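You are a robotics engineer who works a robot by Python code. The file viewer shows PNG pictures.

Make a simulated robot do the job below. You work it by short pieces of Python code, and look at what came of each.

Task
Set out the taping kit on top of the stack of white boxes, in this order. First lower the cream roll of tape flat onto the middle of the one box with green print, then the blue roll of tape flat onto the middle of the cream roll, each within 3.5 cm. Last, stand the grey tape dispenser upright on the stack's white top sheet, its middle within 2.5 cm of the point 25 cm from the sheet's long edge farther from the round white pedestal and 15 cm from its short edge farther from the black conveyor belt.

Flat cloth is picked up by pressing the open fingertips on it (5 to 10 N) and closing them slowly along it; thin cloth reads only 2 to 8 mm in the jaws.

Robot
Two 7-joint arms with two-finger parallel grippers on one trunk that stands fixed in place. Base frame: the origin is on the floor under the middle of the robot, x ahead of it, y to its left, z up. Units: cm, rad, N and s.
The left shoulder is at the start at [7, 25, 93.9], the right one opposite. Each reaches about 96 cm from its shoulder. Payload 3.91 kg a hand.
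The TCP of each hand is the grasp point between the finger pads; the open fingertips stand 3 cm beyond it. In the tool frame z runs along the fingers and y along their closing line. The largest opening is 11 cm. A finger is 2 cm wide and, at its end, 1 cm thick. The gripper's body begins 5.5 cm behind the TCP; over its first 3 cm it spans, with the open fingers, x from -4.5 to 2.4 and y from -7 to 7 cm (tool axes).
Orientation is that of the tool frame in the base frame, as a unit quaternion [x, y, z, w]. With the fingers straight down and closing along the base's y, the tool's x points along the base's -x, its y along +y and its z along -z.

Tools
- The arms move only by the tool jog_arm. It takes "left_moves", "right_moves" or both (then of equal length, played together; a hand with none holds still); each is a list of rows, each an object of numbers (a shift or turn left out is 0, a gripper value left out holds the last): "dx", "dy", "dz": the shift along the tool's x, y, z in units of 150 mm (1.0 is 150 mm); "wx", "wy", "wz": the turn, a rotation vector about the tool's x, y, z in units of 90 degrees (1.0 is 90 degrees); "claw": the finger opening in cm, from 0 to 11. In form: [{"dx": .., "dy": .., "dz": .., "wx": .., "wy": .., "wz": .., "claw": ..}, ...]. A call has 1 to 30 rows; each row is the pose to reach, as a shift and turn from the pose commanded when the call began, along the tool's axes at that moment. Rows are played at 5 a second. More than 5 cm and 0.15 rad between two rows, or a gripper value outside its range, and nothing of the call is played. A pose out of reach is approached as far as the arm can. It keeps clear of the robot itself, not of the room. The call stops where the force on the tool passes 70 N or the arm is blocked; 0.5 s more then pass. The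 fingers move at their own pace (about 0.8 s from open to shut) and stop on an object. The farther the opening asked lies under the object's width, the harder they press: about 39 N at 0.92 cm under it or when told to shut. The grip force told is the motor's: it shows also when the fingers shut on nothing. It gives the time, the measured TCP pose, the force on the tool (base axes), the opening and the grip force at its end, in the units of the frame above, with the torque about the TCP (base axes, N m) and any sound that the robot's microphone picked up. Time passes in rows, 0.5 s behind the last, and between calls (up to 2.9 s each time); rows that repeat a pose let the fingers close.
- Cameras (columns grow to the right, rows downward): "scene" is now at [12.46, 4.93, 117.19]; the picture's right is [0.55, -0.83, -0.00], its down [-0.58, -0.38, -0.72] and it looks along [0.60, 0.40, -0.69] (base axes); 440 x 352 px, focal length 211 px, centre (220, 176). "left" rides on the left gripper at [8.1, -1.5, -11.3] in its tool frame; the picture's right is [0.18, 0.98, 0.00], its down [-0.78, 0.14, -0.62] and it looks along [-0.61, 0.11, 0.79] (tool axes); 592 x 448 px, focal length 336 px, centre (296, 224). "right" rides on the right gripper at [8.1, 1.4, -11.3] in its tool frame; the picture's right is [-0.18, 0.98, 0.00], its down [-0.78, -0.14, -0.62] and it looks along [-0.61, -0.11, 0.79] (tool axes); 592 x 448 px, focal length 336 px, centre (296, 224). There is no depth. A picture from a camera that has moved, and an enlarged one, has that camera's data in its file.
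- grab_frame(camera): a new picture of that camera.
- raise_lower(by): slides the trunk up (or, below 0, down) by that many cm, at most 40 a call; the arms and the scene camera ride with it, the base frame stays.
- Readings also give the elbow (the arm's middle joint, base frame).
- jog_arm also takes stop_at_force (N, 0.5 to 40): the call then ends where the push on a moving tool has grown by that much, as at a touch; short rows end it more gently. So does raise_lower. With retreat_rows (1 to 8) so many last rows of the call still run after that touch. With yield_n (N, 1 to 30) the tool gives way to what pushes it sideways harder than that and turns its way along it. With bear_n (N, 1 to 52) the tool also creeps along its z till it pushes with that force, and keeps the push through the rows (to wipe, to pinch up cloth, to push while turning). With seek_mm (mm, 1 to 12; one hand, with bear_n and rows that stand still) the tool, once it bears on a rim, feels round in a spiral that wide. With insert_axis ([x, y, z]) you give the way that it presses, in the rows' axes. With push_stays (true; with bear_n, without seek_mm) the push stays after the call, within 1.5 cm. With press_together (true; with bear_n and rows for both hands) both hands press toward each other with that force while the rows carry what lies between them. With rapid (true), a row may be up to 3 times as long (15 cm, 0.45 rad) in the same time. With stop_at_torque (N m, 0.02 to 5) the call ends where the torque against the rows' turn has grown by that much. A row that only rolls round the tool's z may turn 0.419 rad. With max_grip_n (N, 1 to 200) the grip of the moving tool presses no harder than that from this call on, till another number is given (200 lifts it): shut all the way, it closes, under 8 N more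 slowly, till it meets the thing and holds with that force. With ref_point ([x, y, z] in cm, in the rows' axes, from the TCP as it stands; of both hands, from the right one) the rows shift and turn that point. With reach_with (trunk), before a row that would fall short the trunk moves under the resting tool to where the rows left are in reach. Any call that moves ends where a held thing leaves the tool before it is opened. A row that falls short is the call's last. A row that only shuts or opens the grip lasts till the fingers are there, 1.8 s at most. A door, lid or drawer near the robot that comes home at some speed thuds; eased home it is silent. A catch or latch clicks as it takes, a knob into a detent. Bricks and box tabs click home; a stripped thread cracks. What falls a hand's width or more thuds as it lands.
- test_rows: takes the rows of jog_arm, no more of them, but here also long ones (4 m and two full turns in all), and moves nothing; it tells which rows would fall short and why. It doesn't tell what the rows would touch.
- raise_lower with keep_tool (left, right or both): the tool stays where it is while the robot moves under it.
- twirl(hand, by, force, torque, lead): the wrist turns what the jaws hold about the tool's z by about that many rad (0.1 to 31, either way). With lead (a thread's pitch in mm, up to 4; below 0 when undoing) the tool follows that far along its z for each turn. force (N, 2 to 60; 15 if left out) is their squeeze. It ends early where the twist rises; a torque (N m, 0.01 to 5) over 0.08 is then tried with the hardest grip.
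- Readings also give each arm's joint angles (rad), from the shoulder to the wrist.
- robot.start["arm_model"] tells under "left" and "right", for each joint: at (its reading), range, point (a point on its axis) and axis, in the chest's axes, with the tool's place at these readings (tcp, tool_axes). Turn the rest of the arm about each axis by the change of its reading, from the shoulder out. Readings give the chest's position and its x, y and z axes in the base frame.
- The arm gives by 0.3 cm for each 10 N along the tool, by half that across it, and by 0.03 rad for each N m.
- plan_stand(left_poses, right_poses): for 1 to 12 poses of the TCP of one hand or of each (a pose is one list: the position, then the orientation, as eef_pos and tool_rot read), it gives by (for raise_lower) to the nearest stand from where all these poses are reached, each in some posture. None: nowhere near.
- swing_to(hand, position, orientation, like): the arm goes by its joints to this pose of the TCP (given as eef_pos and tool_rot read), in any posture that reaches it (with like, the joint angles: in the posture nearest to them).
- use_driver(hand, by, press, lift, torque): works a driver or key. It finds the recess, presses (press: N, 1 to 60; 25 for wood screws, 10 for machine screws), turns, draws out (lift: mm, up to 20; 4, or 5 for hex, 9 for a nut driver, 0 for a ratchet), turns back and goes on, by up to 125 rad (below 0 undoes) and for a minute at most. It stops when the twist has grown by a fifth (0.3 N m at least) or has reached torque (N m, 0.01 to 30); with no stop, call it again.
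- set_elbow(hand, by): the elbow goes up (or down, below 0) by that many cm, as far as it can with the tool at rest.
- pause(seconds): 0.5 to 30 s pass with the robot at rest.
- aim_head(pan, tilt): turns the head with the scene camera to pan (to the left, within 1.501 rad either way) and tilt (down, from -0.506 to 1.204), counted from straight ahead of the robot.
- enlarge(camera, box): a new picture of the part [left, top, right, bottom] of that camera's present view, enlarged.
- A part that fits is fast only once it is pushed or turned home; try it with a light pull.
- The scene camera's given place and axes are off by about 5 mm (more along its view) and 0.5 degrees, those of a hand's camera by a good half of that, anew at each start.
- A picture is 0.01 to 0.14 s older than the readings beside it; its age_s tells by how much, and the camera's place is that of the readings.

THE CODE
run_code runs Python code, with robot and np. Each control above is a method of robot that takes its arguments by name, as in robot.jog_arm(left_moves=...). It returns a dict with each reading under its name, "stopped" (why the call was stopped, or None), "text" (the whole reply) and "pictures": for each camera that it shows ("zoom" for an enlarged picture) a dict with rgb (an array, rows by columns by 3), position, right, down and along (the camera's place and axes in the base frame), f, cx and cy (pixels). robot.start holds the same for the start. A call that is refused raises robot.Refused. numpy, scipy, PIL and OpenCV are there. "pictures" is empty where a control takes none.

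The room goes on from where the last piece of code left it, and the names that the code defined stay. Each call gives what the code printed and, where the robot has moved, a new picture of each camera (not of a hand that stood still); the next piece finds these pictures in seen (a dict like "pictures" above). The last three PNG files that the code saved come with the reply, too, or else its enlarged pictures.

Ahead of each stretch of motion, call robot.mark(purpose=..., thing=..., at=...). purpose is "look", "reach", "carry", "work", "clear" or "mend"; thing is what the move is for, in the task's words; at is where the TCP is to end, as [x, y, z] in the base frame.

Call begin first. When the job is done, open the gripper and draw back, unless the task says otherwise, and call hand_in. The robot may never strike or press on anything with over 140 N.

Request:
begin()

```text
The code runs in /workdir/runs/start0.
t: 0.0
left_eef_pos: [40.62, 51.77, 107.02]
left_tool_rot: [0.0, 1.0, -0.001, -0.001]
left_contact_force: [-0.5, -0.2, 0.3]
left_torque: [0.0, 0.0, -0.02]
left_grip_width: 10.98
left_finger_force: 0.0
left_joint angles: [0.133, 2.073, 0.298, 1.716, 2.159, -1.883, 0.284]
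left_elbow: [6.34, 59.63, 113.97]
right_eef_pos: [59.23, 5.04, 111.17]
right_tool_rot: [0.0, 1.0, -0.001, -0.001]
right_contact_force: [-0.6, 0.2, -0.2]
right_torque: [0.02, -0.04, 0.0]
right_grip_width: 10.98
right_finger_force: 0.1
right_joint angles: [2.086, 0.014, -1.37, 0.969, -1.23, 2.011, -2.058]
right_elbow: [41.72, -23.72, 113.74]
trunk travel left (down, up): [-37.4, 56.6]
chest position: [0.34, 0.26, 93.84]
chest axes: [[1.0, 0.0004, -0.0032], [-0.0004, 1.0, -0.002], [0.0032, 0.002, 1.0]]
head pan, tilt: [0.585, 0.759]
at 0 s; pictures: scene, right, left
```

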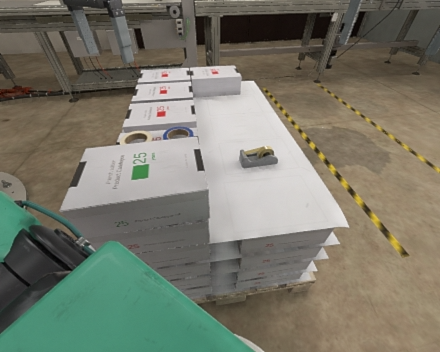

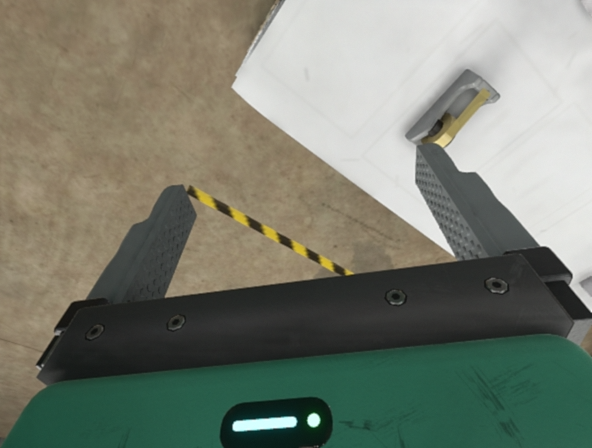

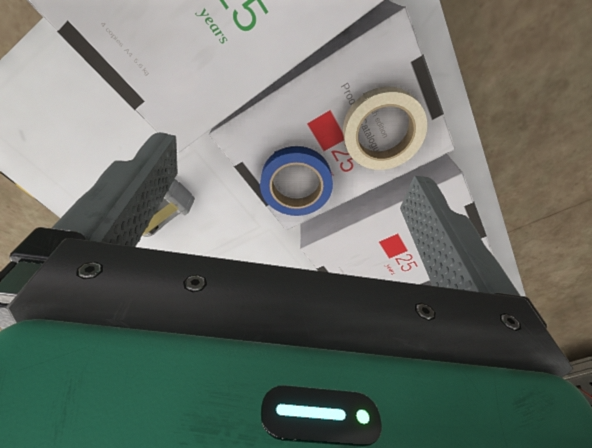

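```python
from PIL import Image
import json
S=robot.start
print(S.keys())
for k,p in S['pictures'].items():
    print(k,{a:(b if a!='rgb' else b.shape) for a,b in p.items()})
print(S['arm_model'])
def save(p,name,s=1):
    im=Image.fromarray(np.asarray(p['rgb']).astype(np.uint8))
    if s!=1: im=im.resize((int(im.width*s),int(im.height*s)),Image.LANCZOS)
    im.save(name)
save(S['pictures']['scene'],'scene0.png',3)
z=robot.enlarge(camera='scene',box=[50,50,230,230]); print({a:(b if a!='rgb' else b.shape) for a,b in z['pictures']['zoom'].items()}); save(z['pictures']['zoom'],'z1.png'); Z1=z['pictures']['zoom']
z=robot.enlarge(camera='scene',box=[180,60,360,260]); save(z['pictures']['zoom'],'z2.png'); Z2=z['pictures']['zoom']
```

```text
dict_keys(['stopped', 'text', 't', 'left_eef_pos', 'left_tool_rot', 'left_contact_force', 'left_torque', 'left_grip_width', 'left_finger_force', 'left_joint angles', 'left_elbow', 'right_eef_pos', 'right_tool_rot', 'right_contact_force', 'right_torque', 'right_grip_width', 'right_finger_force', 'right_joint angles', 'right_elbow', 'trunk travel left (down, up)', 'chest position', 'chest axes', 'head pan, tilt', 'pictures', 'arm_model'])
scene {'position': array([ 12.46,   4.93, 117.19]), 'right': array([ 5.524e-01, -8.336e-01, -1.000e-04]), 'down': array([-0.5764, -0.3819, -0.7224]), 'along': array([ 0.6022,  0.3991, -0.6915]), 'f': 210.7, 'cx': 220.0, 'cy': 176.0, 'age_s': 0.106, 'rgb': (352, 440, 3)}
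right {'position': array([ 51.08,   6.71, 122.23]), 'right': array([1.775e-01, 9.841e-01, 5.000e-04]), 'down': array([ 0.7754, -0.1401,  0.6157]), 'along': array([ 0.606 , -0.1089, -0.788 ]), 'f': 335.7, 'cx': 296.0, 'cy': 224.0, 'age_s': 0.131, 'rgb': (448, 592, 3)}
left {'position': array([ 32.55,  50.31, 118.3 ]), 'right': array([-0.181 ,  0.9835, -0.0019]), 'down': array([0.775 , 0.1439, 0.6153]), 'along': array([ 0.6054,  0.1098, -0.7883]), 'f': 335.7, 'cx': 296.0, 'cy': 224.0, 'age_s': 0.122, 'rgb': (448, 592, 3)}
{'left': {'at': [0.13247, 2.07432, 0.2988, 1.71601, 2.1581, -1.88269, 0.28466], 'range': [[-1.15192, 2.96706], [-0.40143, 2.56563], [-2.56563, 2.56563], [0.03491, 2.51327], [-2.86234, 2.86234], [-2.00713, 2.00713], [-3.00197, 3.00197]], 'point': [[6.7, 17.25, 0.09], [6.7, 24.81, 0.1], [5.92, 35.31, 5.86], [5.92, 59.53, 20.06], [16.85, 58.04, 24.81], [39.79, 51.31, 32.63], [39.82, 51.32, 27.13]], 'axis': [[0.0, -1.0, -0.002], [0.9908, -0.0003, 0.1351], [0.0652, -0.875, -0.4798], [0.4048, 0.4627, -0.7887], [-0.9119, 0.2678, -0.3109], [-0.2804, -0.9599, -0.0044], [-0.0053, -0.003, 1.0]], 'slides': [False, False, False, False, False, False, False], 'tcp': [39.89, 51.36, 13.63], 'tool_axes': [[-1.0, -0.0004, -0.0053], [-0.0004, 1.0, 0.003], [0.0053, 0.003, -1.0]]}, 'right': {'at': [2.0848, 0.01449, -1.37061, 0.96901, -1.23046, 2.00975, -2.05809], 'range': [[-1.15192, 2.96706], [-0.40143, 2.56563], [-2.56563, 2.56563], [0.03491, 2.51327], [-2.86234, 2.86234], [-2.00713, 2.00713], [-3.00197, 3.00197]], 'point': [[6.7, -17.63, 0.02], [6.7, -25.19, 0.0], [17.13, -25.37, 5.94], [41.3, -23.85, 20.14], [47.81, -15.53, 25.84], [58.41, 4.57, 36.65], [58.44, 4.59, 31.15]], 'axis': [[0.0, -1.0, -0.002], [0.4944, 0.0017, -0.8692], [0.8691, -0.0155, 0.4943], [-0.4871, -0.2005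, 0.85], [0.4212, 0.7987, 0.4297], [-0.8838, 0.4679, -0.0034], [0.0054, 0.003, -1.0]], 'slides': [False, False, False, False, False, False, False], 'tcp': [58.51, 4.63, 17.65], 'tool_axes': [[-1.0, -0.0004, -0.0054], [-0.0004, 1.0, 0.003], [0.0054, 0.003, -1.0]]}}
{'position': array([ 12.46,   4.93, 117.19]), 'right': array([ 5.524e-01, -8.336e-01, -1.000e-04]), 'down': array([-0.5764, -0.3819, -0.7224]), 'along': array([ 0.6022,  0.3991, -0.6915]), 'f': 412.0, 'cx': 376.4, 'cy': 246.4, 'age_s': 0.106, 'rgb': (352, 440, 3)}
at 0 s; pictures: scene0.png, z1.png, z2.png
```

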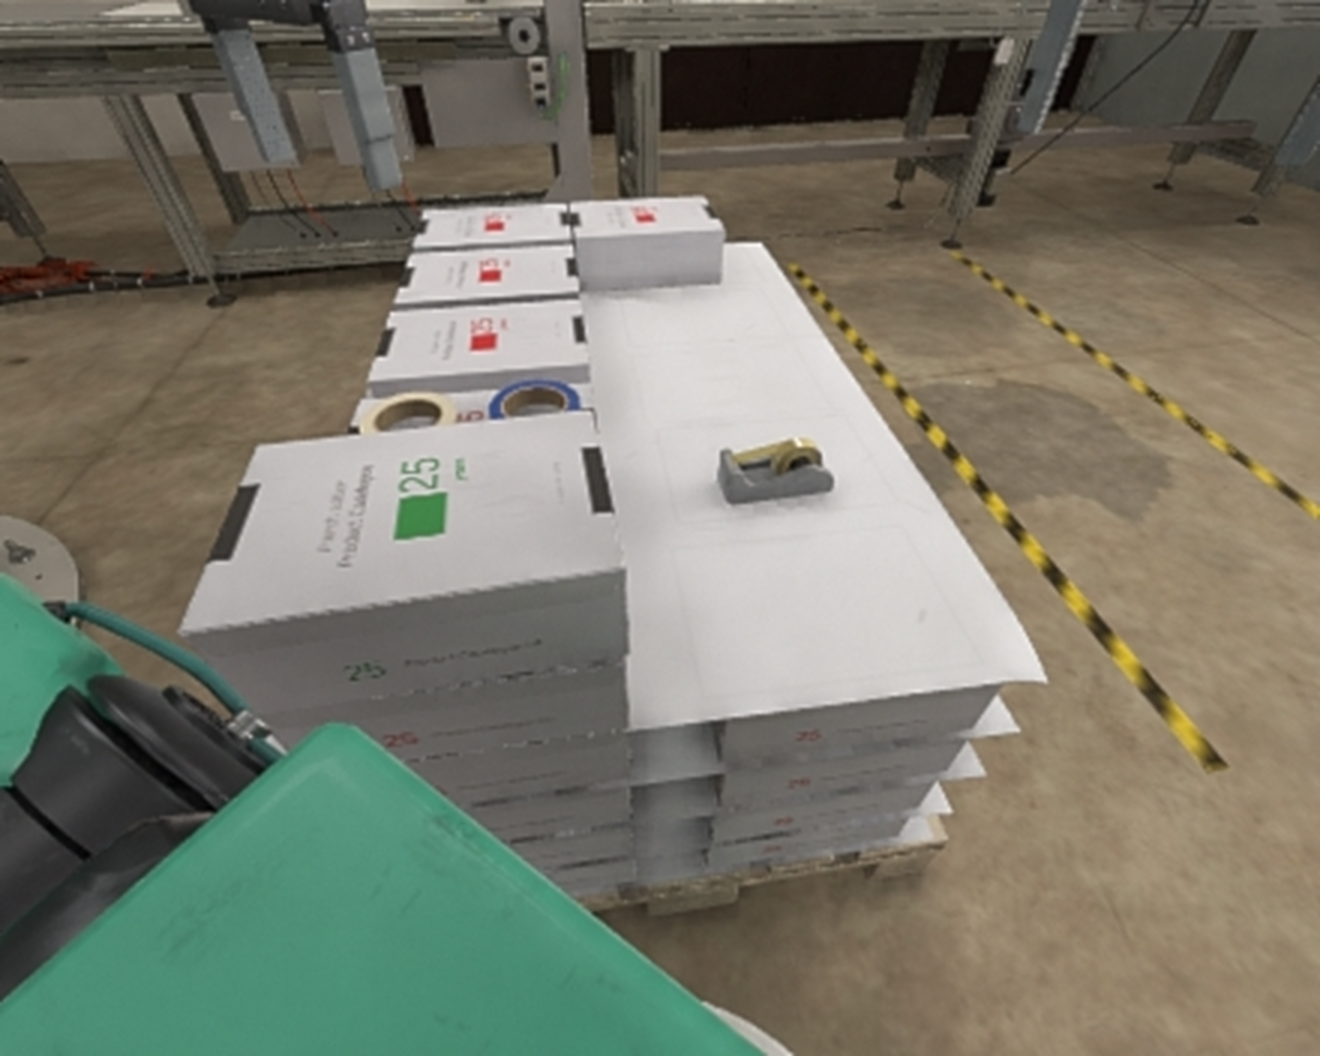

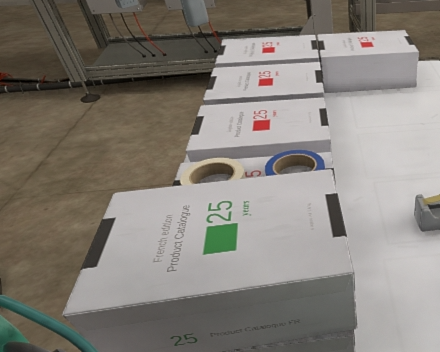

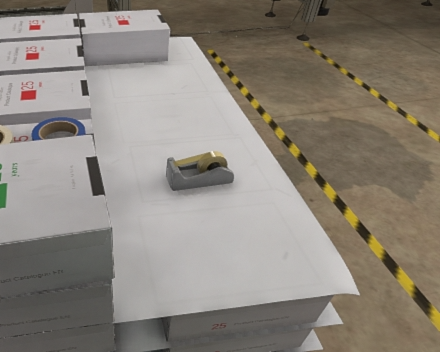

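```python
def zoom(cam,box,name=None,s=2):
    z=robot.enlarge(camera=cam,box=box)['pictures']['zoom']
    if name: save(z,name,s)
    return z
Za=zoom('scene',[0,0,220,176],'a.png',2.5)
Zb=zoom('scene',[180,0,400,176],'b.png',2.5)
save(S['pictures']['left'],'l0.png',2)
```

```text
at 0 s; pictures: a.png, b.png, l0.png
```

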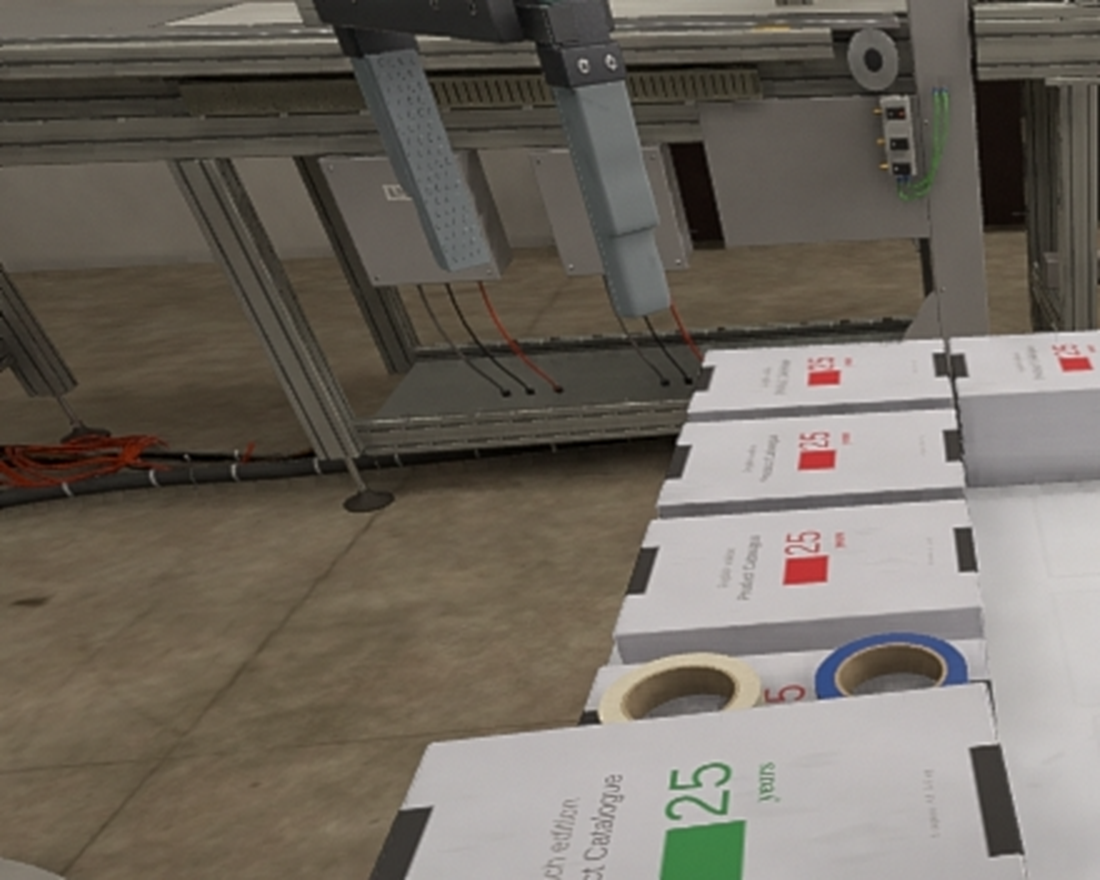

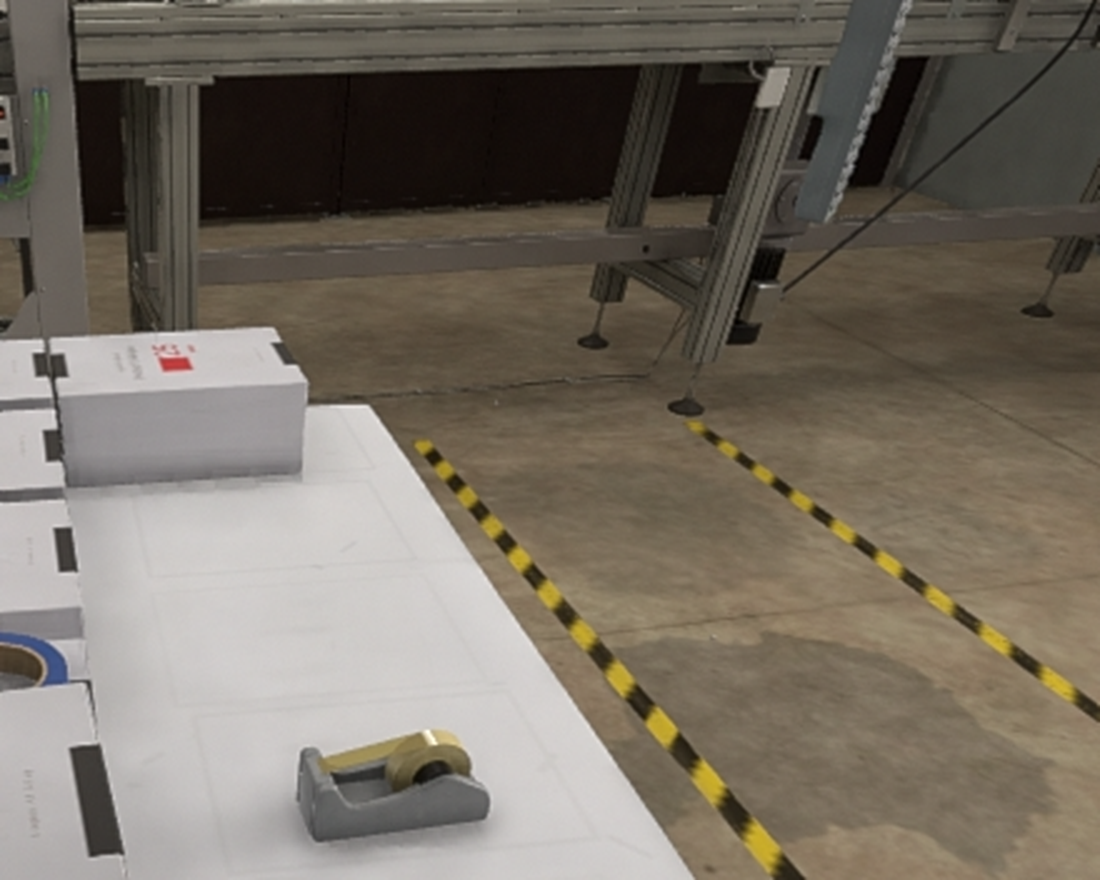

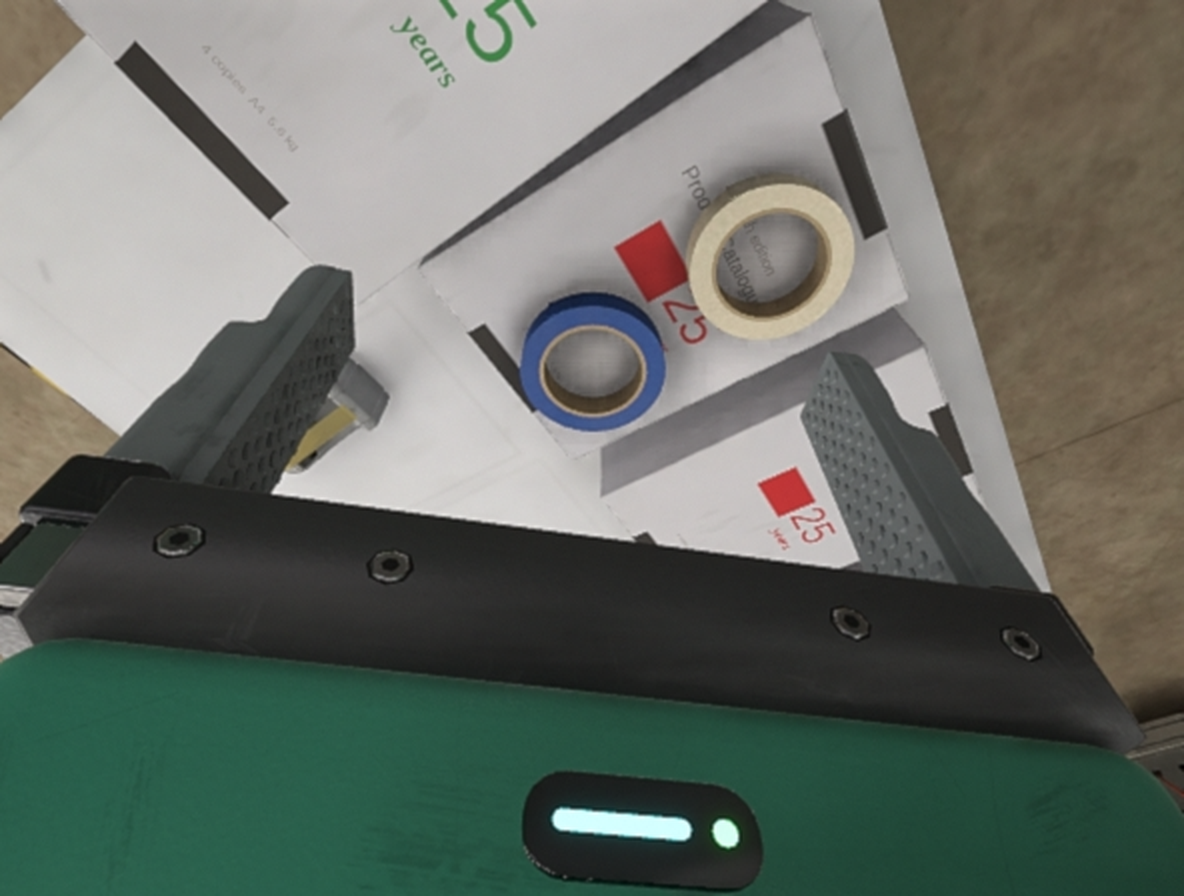

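```python
import cv2
def mosaic(cam,n=4):
    base=robot.grab_frame(camera=cam)['pictures'][cam]
    H,W=base['rgb'].shape[:2]
    out=None
    for i in range(n):
        for j in range(n):
            z=robot.enlarge(camera=cam,box=[W*j/n,H*i/n,W*(j+1)/n,H*(i+1)/n])['pictures']['zoom']
            h,w=z['rgb'].shape[:2]
            if out is None:
                out=np.zeros((h*n,w*n,3),np.uint8); m={k:v for k,v in z.items() if k!='rgb'}
            out[i*h:(i+1)*h,j*w:(j+1)*w]=z['rgb']
            if i==j and i<2: print(cam,z['f'],z['cx'],z['cy'],h,w)
    m['rgb']=out
    return m
MS=mosaic('scene',4); ML=mosaic('left',4); MR=mosaic('right',4)
save(MS,'MS.png'); save(ML,'ML.png'); save(MR,'MR.png')
```

```text
scene 842.7 880.0 704.0 352 440
scene 842.7 440.0 352.0 352 440
left 1342.6 1184.0 896.0 448 592
left 1342.6 592.0 448.0 448 592
right 1342.6 1184.0 896.0 448 592
right 1342.6 592.0 448.0 448 592
at 0 s; pictures: MS.png
```

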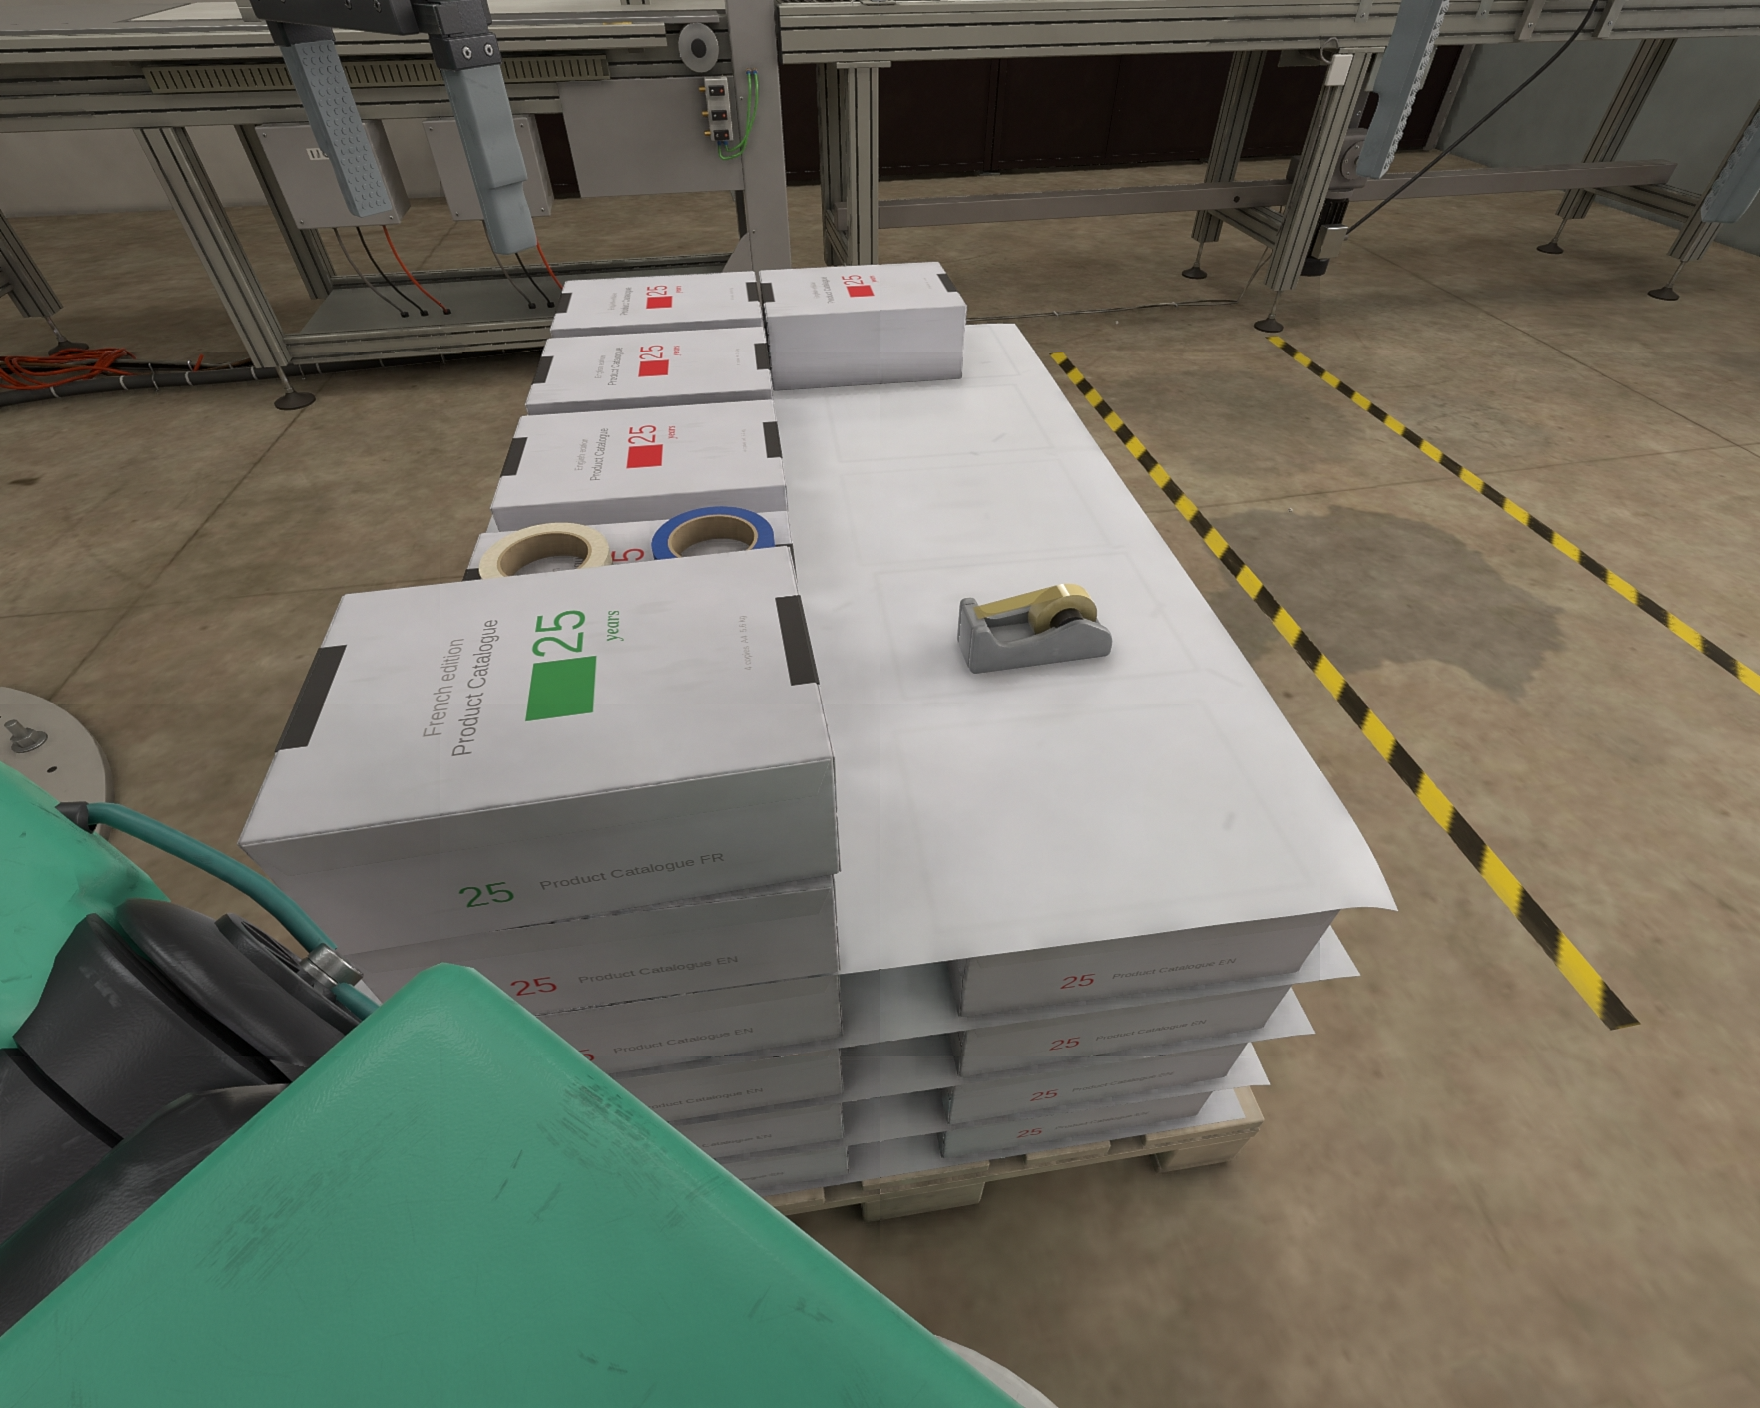

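View /workdir/runs/start0/ML.png

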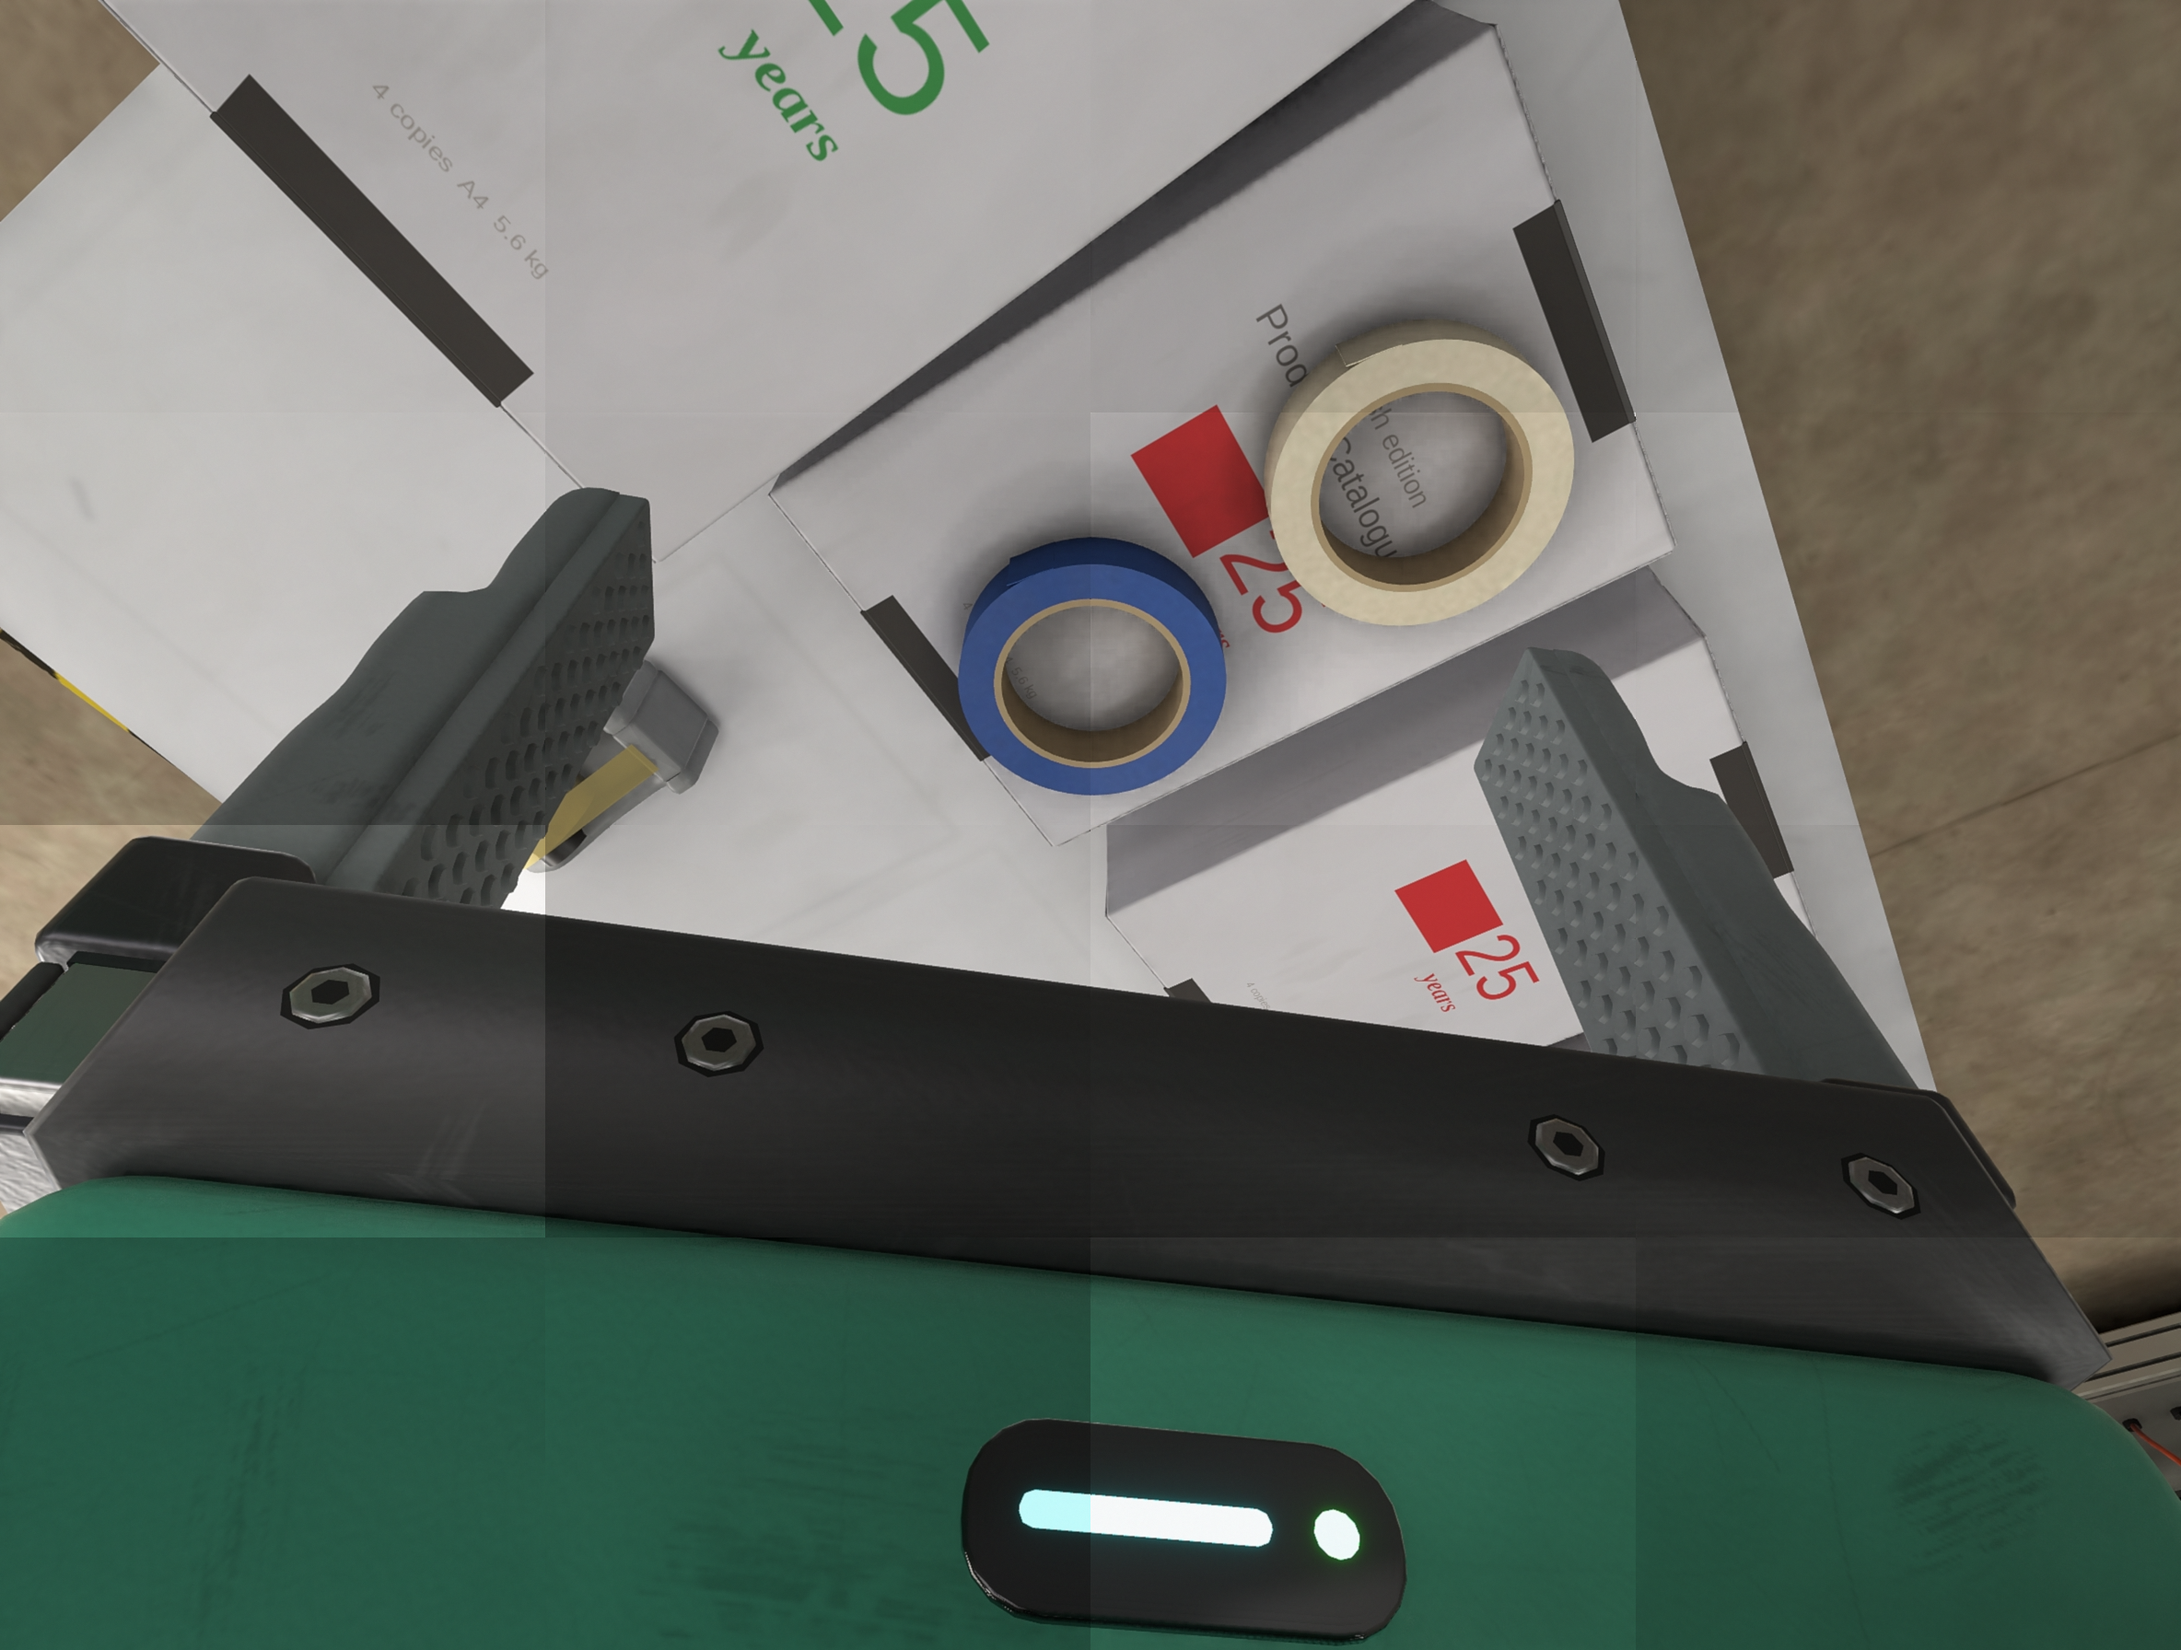

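View /workdir/runs/start0/MR.png

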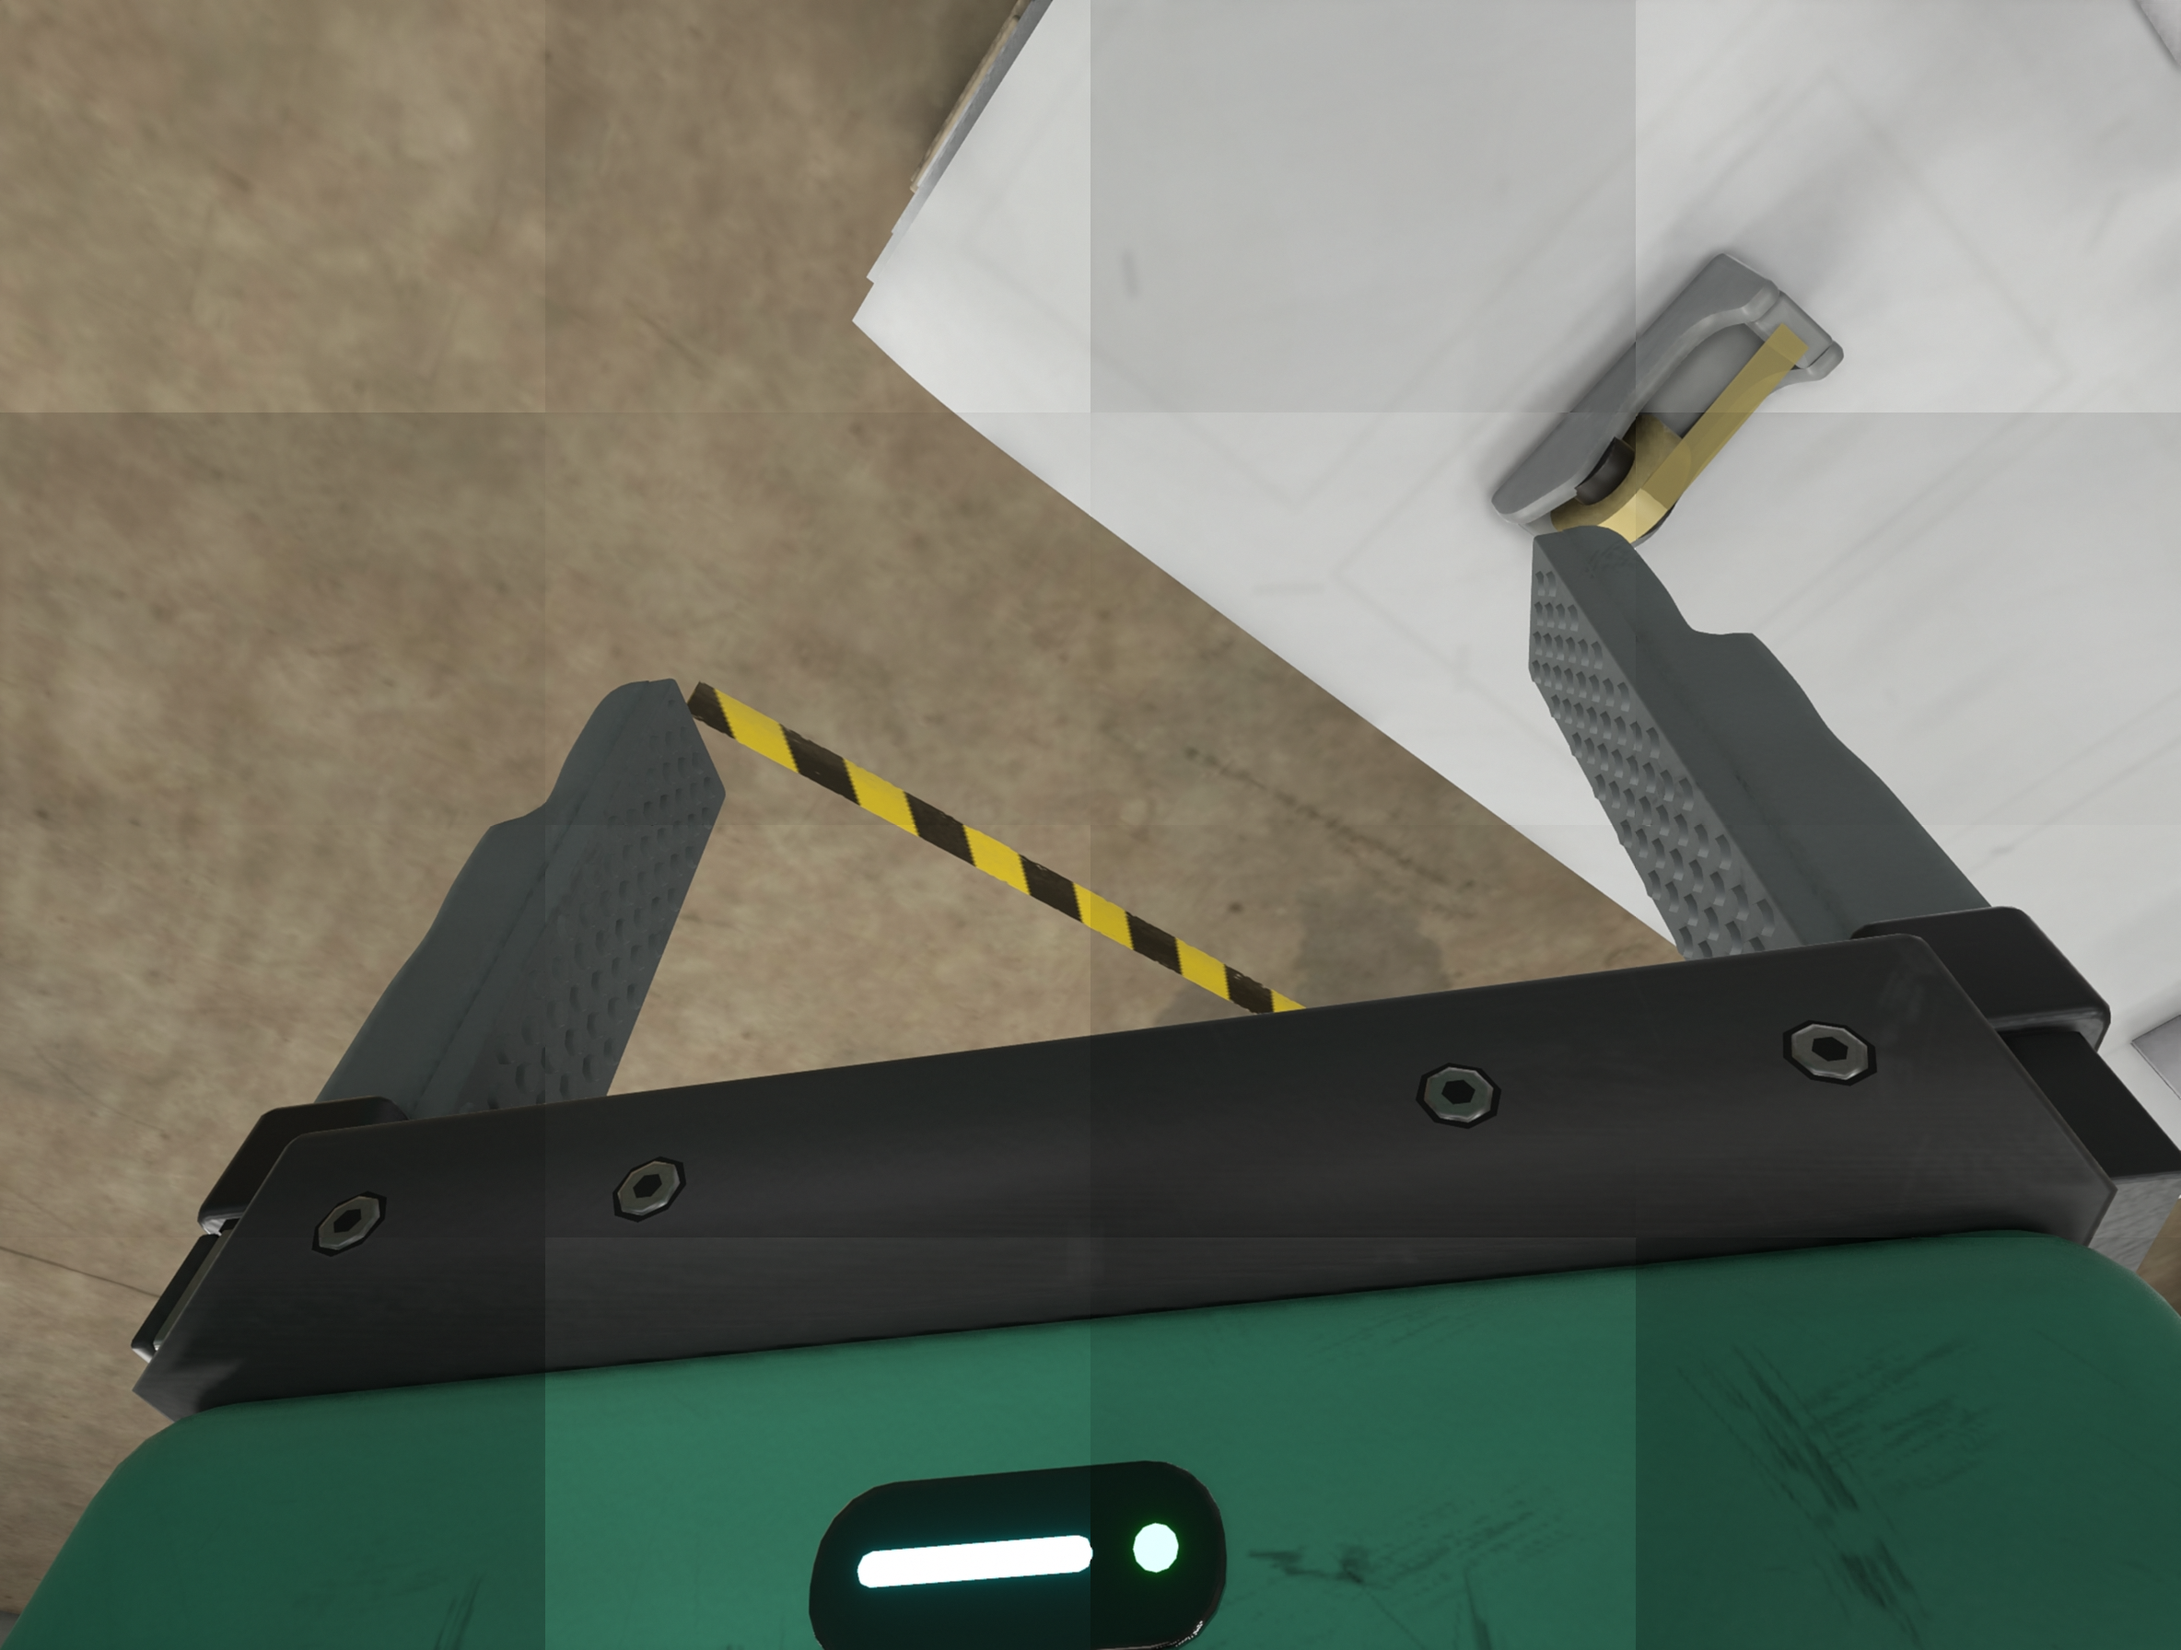

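```python
np.set_printoptions(precision=2,suppress=True)
def ray(p,u,v):
    d=np.array(p['along'])+np.array(p['right'])*(u-p['cx'])/p['f']+np.array(p['down'])*(v-p['cy'])/p['f']
    return np.array(p['position'],float),d/np.linalg.norm(d)
def onz(p,u,v,z):
    o,d=ray(p,u,v); return o+d*(z-o[2])/d[2]
def proj(p,X):
    r=np.array(X,float)-p['position']; a=r@p['along']
    return np.array([p['cx']+p['f']*(r@p['right'])/a,p['cy']+p['f']*(r@p['down'])/a]).T
def tri(*obs):
    A=np.zeros((3,3));b=np.zeros(3);R=[]
    for p,u,v in obs:
        o,d=ray(p,u,v);M=np.eye(3)-np.outer(d,d);A+=M;b+=M@o;R.append((o,M))
    X=np.linalg.solve(A,b)
    return X,np.array([np.linalg.norm(M@(X-o)) for o,M in R])
k=2368/2212
L=lambda u,v:(ML,u*k,v*k); Rr=lambda u,v:(MR,u*k,v*k); Sc=lambda u,v:(MS,u,v)
print('green far right corner',tri(Sc(790,546),L(668,571)))
print('green tape far in',tri(Sc(775,598),L(541,378)))
print('green tape near in',tri(Sc(791,686),L(253,75)))
print('3rd box near right',tri(Sc(785,485),L(1122,930)))
print('3rd box near left',tri(Sc(492,508),L(1729,645)))
print('3rd red sq',tri(Sc(626,469),L(1487,872)),tri(Sc(661,465),L(1414,903)))
print('2nd box far right',tri(Sc(787,512),L(1070,858)))
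print('2nd box far left',tri(Sc(481,533),L(1698,555)))
print('blue top centre',tri(Sc(713,537),L(1108,692)))
print('cream top centre',tri(Sc(545,556),L(1441,493)))
print('sheet corner',tri(Sc(1397,910),Rr(864,325)))
print('sheet smudge',tri(Sc(1229,821),Rr(1146,277),L(84,505)))
print('disp front bottom near',tri(Sc(972,673),Rr(1745,258)))
print('disp tape end',tri(Sc(978,617),Rr(1808,329),L(641,756)))
print('disp tape end2',tri(Sc(975,605),Rr(1835,353),L(667,779)))
print('floor tape end',tri(Sc(1611,1030),Rr(710,691)))
```

```text
green far right corner (array([52.61, 39.81, 82.48]), array([0.37, 0.37]))
green tape far in (array([46.98, 36.59, 82.66]), array([0.24, 0.24]))
green tape near in (array([40.67, 30.29, 82.6 ]), array([0.21, 0.21]))
3rd box near right (array([74.63, 58.63, 71.43]), array([0.31, 0.31]))
3rd box near left (array([53.77, 80.46, 71.88]), array([0.39, 0.39]))
3rd red sq (array([67.48, 75.2 , 71.65]), array([0.31, 0.31])) (array([69.93, 72.29, 71.85]), array([0.36, 0.36]))
2nd box far right (array([70.68, 55.3 , 71.21]), array([0.32, 0.32]))
2nd box far left (array([50.08, 77.22, 72.04]), array([0.31, 0.31]))
blue top centre (array([59.45, 55.02, 74.23]), array([0.43, 0.43]))
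cream top centre (array([48.72, 65.44, 74.4 ]), array([0.39, 0.39]))
sheet corner (array([66.85, -8.63, 58.09]), array([0.43, 0.43]))
sheet smudge (array([66.49,  5.41, 59.99]), array([0.45, 0.44, 0.27]))
disp front bottom near (array([70.43, 32.54, 60.9 ]), array([0.3, 0.3]))
disp tape end (array([72.24, 33.47, 66.07]), array([0.4 , 0.22, 0.33]))
disp tape end2 (array([73.48, 34.67, 66.19]), array([0.56, 0.28, 0.44]))
floor tape end (array([117.59, -52.25,  -1.96]), array([0.64, 0.64]))
at 0 s; pictures: none, as the robot has not moved
```

```python
from scipy.optimize import least_squares
from scipy.spatial.transform import Rotation as Rot, Slerp
def circ(P):
    P=np.array(P)[:,:2];A=np.c_[2*P,np.ones(len(P))];s=np.linalg.lstsq(A,(P**2).sum(1),rcond=None)[0]
    r=np.sqrt(s[2]+s[0]**2+s[1]**2);return s[:2],r,np.std(np.linalg.norm(P-s[:2],axis=1)-r)
bo=[(972,690),(1243,690),(1108,806),(1108,572)]
bi=[(1016,692),(1199,692),(1108,773),(1108,615)]
co=[(1596,465),(1465,344),(1288,520),(1420,634)]
ci=[(1545,480),(1460,397),(1338,512),(1425,593)]
for n,P,z in(('bo',bo,74.3),('bi',bi,74.3),('co',co,74.2),('ci',ci,74.2)):
    print(n,circ([onz(*L(*p),z) for p in P]))
G=np.array([onz(MS,*p,82.6) for p in[(344,595),(790,546),(833,757),(240,845)]]);print(G,G.mean(0),np.linalg.norm(G-np.roll(G,1,0),axis=1))
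for z in(60,60.5):
  print('z',z)
  print('short',np.array([onz(MS,*p,z) for p in[(842,973),(1000,953),(1200,927),(1300,914)]]))
  print('long',np.array([onz(MS,*p,z) for p in[(1016,324),(1200,593),(1300,739)]]))
  print('R long',np.array([onz(*Rr(*p),z) for p in[(1000,444),(1106,523),(1535,837),(1700,960)]]))
  print('R short',np.array([onz(*Rr(*p),z) for p in[(1068,0),(950,188)]]))
  print('L short',np.array([onz(*L(*p),z) for p in[(0,224),(161,65)]]))
  print('L left long',np.array([onz(*L(*p),z) for p in[(1642,0),(1885,837)]]))
def ortho(p,z,x0,x1,y0,y1,s=10):
    xs=np.arange(x1,x0,-1/s);ys=np.arange(y1,y0,-1/s)
    X,Y=np.meshgrid(xs,ys,indexing='ij');P=np.stack([X,Y,np.full_like(X,z)],-1).reshape(-1,3)
    uv=proj(p,P).reshape(len(xs),len(ys),2).astype(np.float32)-0.5
    return cv2.remap(np.ascontiguousarray(p['rgb']).astype(np.uint8),uv[...,0],uv[...,1],cv2.INTER_LINEAR)
zoom('scene',[230,135,290,183],'d1.png',2.5)
zoom('right',[385,55,520,157],'d2.png',2)
```

```text
bo (array([59.17, 55.18]), np.float64(5.548809170464067), np.float64(0.01412665950498395))
bi (array([59.21, 55.19]), np.float64(3.756670910971064), np.float64(0.01192761195135497))
co (array([48.67, 65.7 ]), np.float64(5.578990607943097), np.float64(0.0070712716544668215))
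ci (array([48.67, 65.73]), np.float64(3.767667299639665), np.float64(0.009862674708650402))
[[31.28 61.54 82.6 ]
 [52.97 39.75 82.6 ]
 [37.58 24.72 82.6 ]
 [16.13 46.16 82.6 ]] [34.49 43.04 82.6 ] [21.59 30.75 21.52 30.33]
z 60
short [[36.85 24.45 60.  ]
 [44.72 15.52 60.  ]
 [55.18  3.73 60.  ]
 [60.61 -2.39 60.  ]]
long [[161.2   73.22  60.  ]
 [ 97.6   17.67  60.  ]
 [ 80.11   2.38  60.  ]]
R long [[ 73.16  -2.69  60.  ]
 [ 78.29   1.83  60.  ]
 [103.75  24.7   60.  ]
 [116.63  36.09  60.  ]]
R short [[55.4   4.36 60.  ]
 [61.35 -2.22 60.  ]]
L short [[53.26  5.92 60.  ]
 [45.79 14.31 60.  ]]
L left long [[ 33.08  71.4   60.  ]
 [ 68.96 103.53  60.  ]]
z 60.5
short [[36.64 24.28 60.5 ]
 [44.44 15.43 60.5 ]
 [54.81  3.74 60.5 ]
 [60.19 -2.32 60.5 ]]
long [[159.9   72.63  60.5 ]
 [ 96.86  17.56  60.5 ]
 [ 79.52   2.4   60.5 ]]
R long [[ 72.98  -2.61  60.5 ]
 [ 78.07   1.87  60.5 ]
 [103.32  24.55  60.5 ]
 [116.1   35.86  60.5 ]]
R short [[55.36  4.38 60.5 ]
 [61.27 -2.15 60.5 ]]
L short [[53.08  6.3  60.5 ]
 [45.68 14.61 60.5 ]]
L left long [[ 33.07  71.22  60.5 ]
 [ 68.64 103.07  60.5 ]]
at 0 s; pictures: d1.png, d2.png
```

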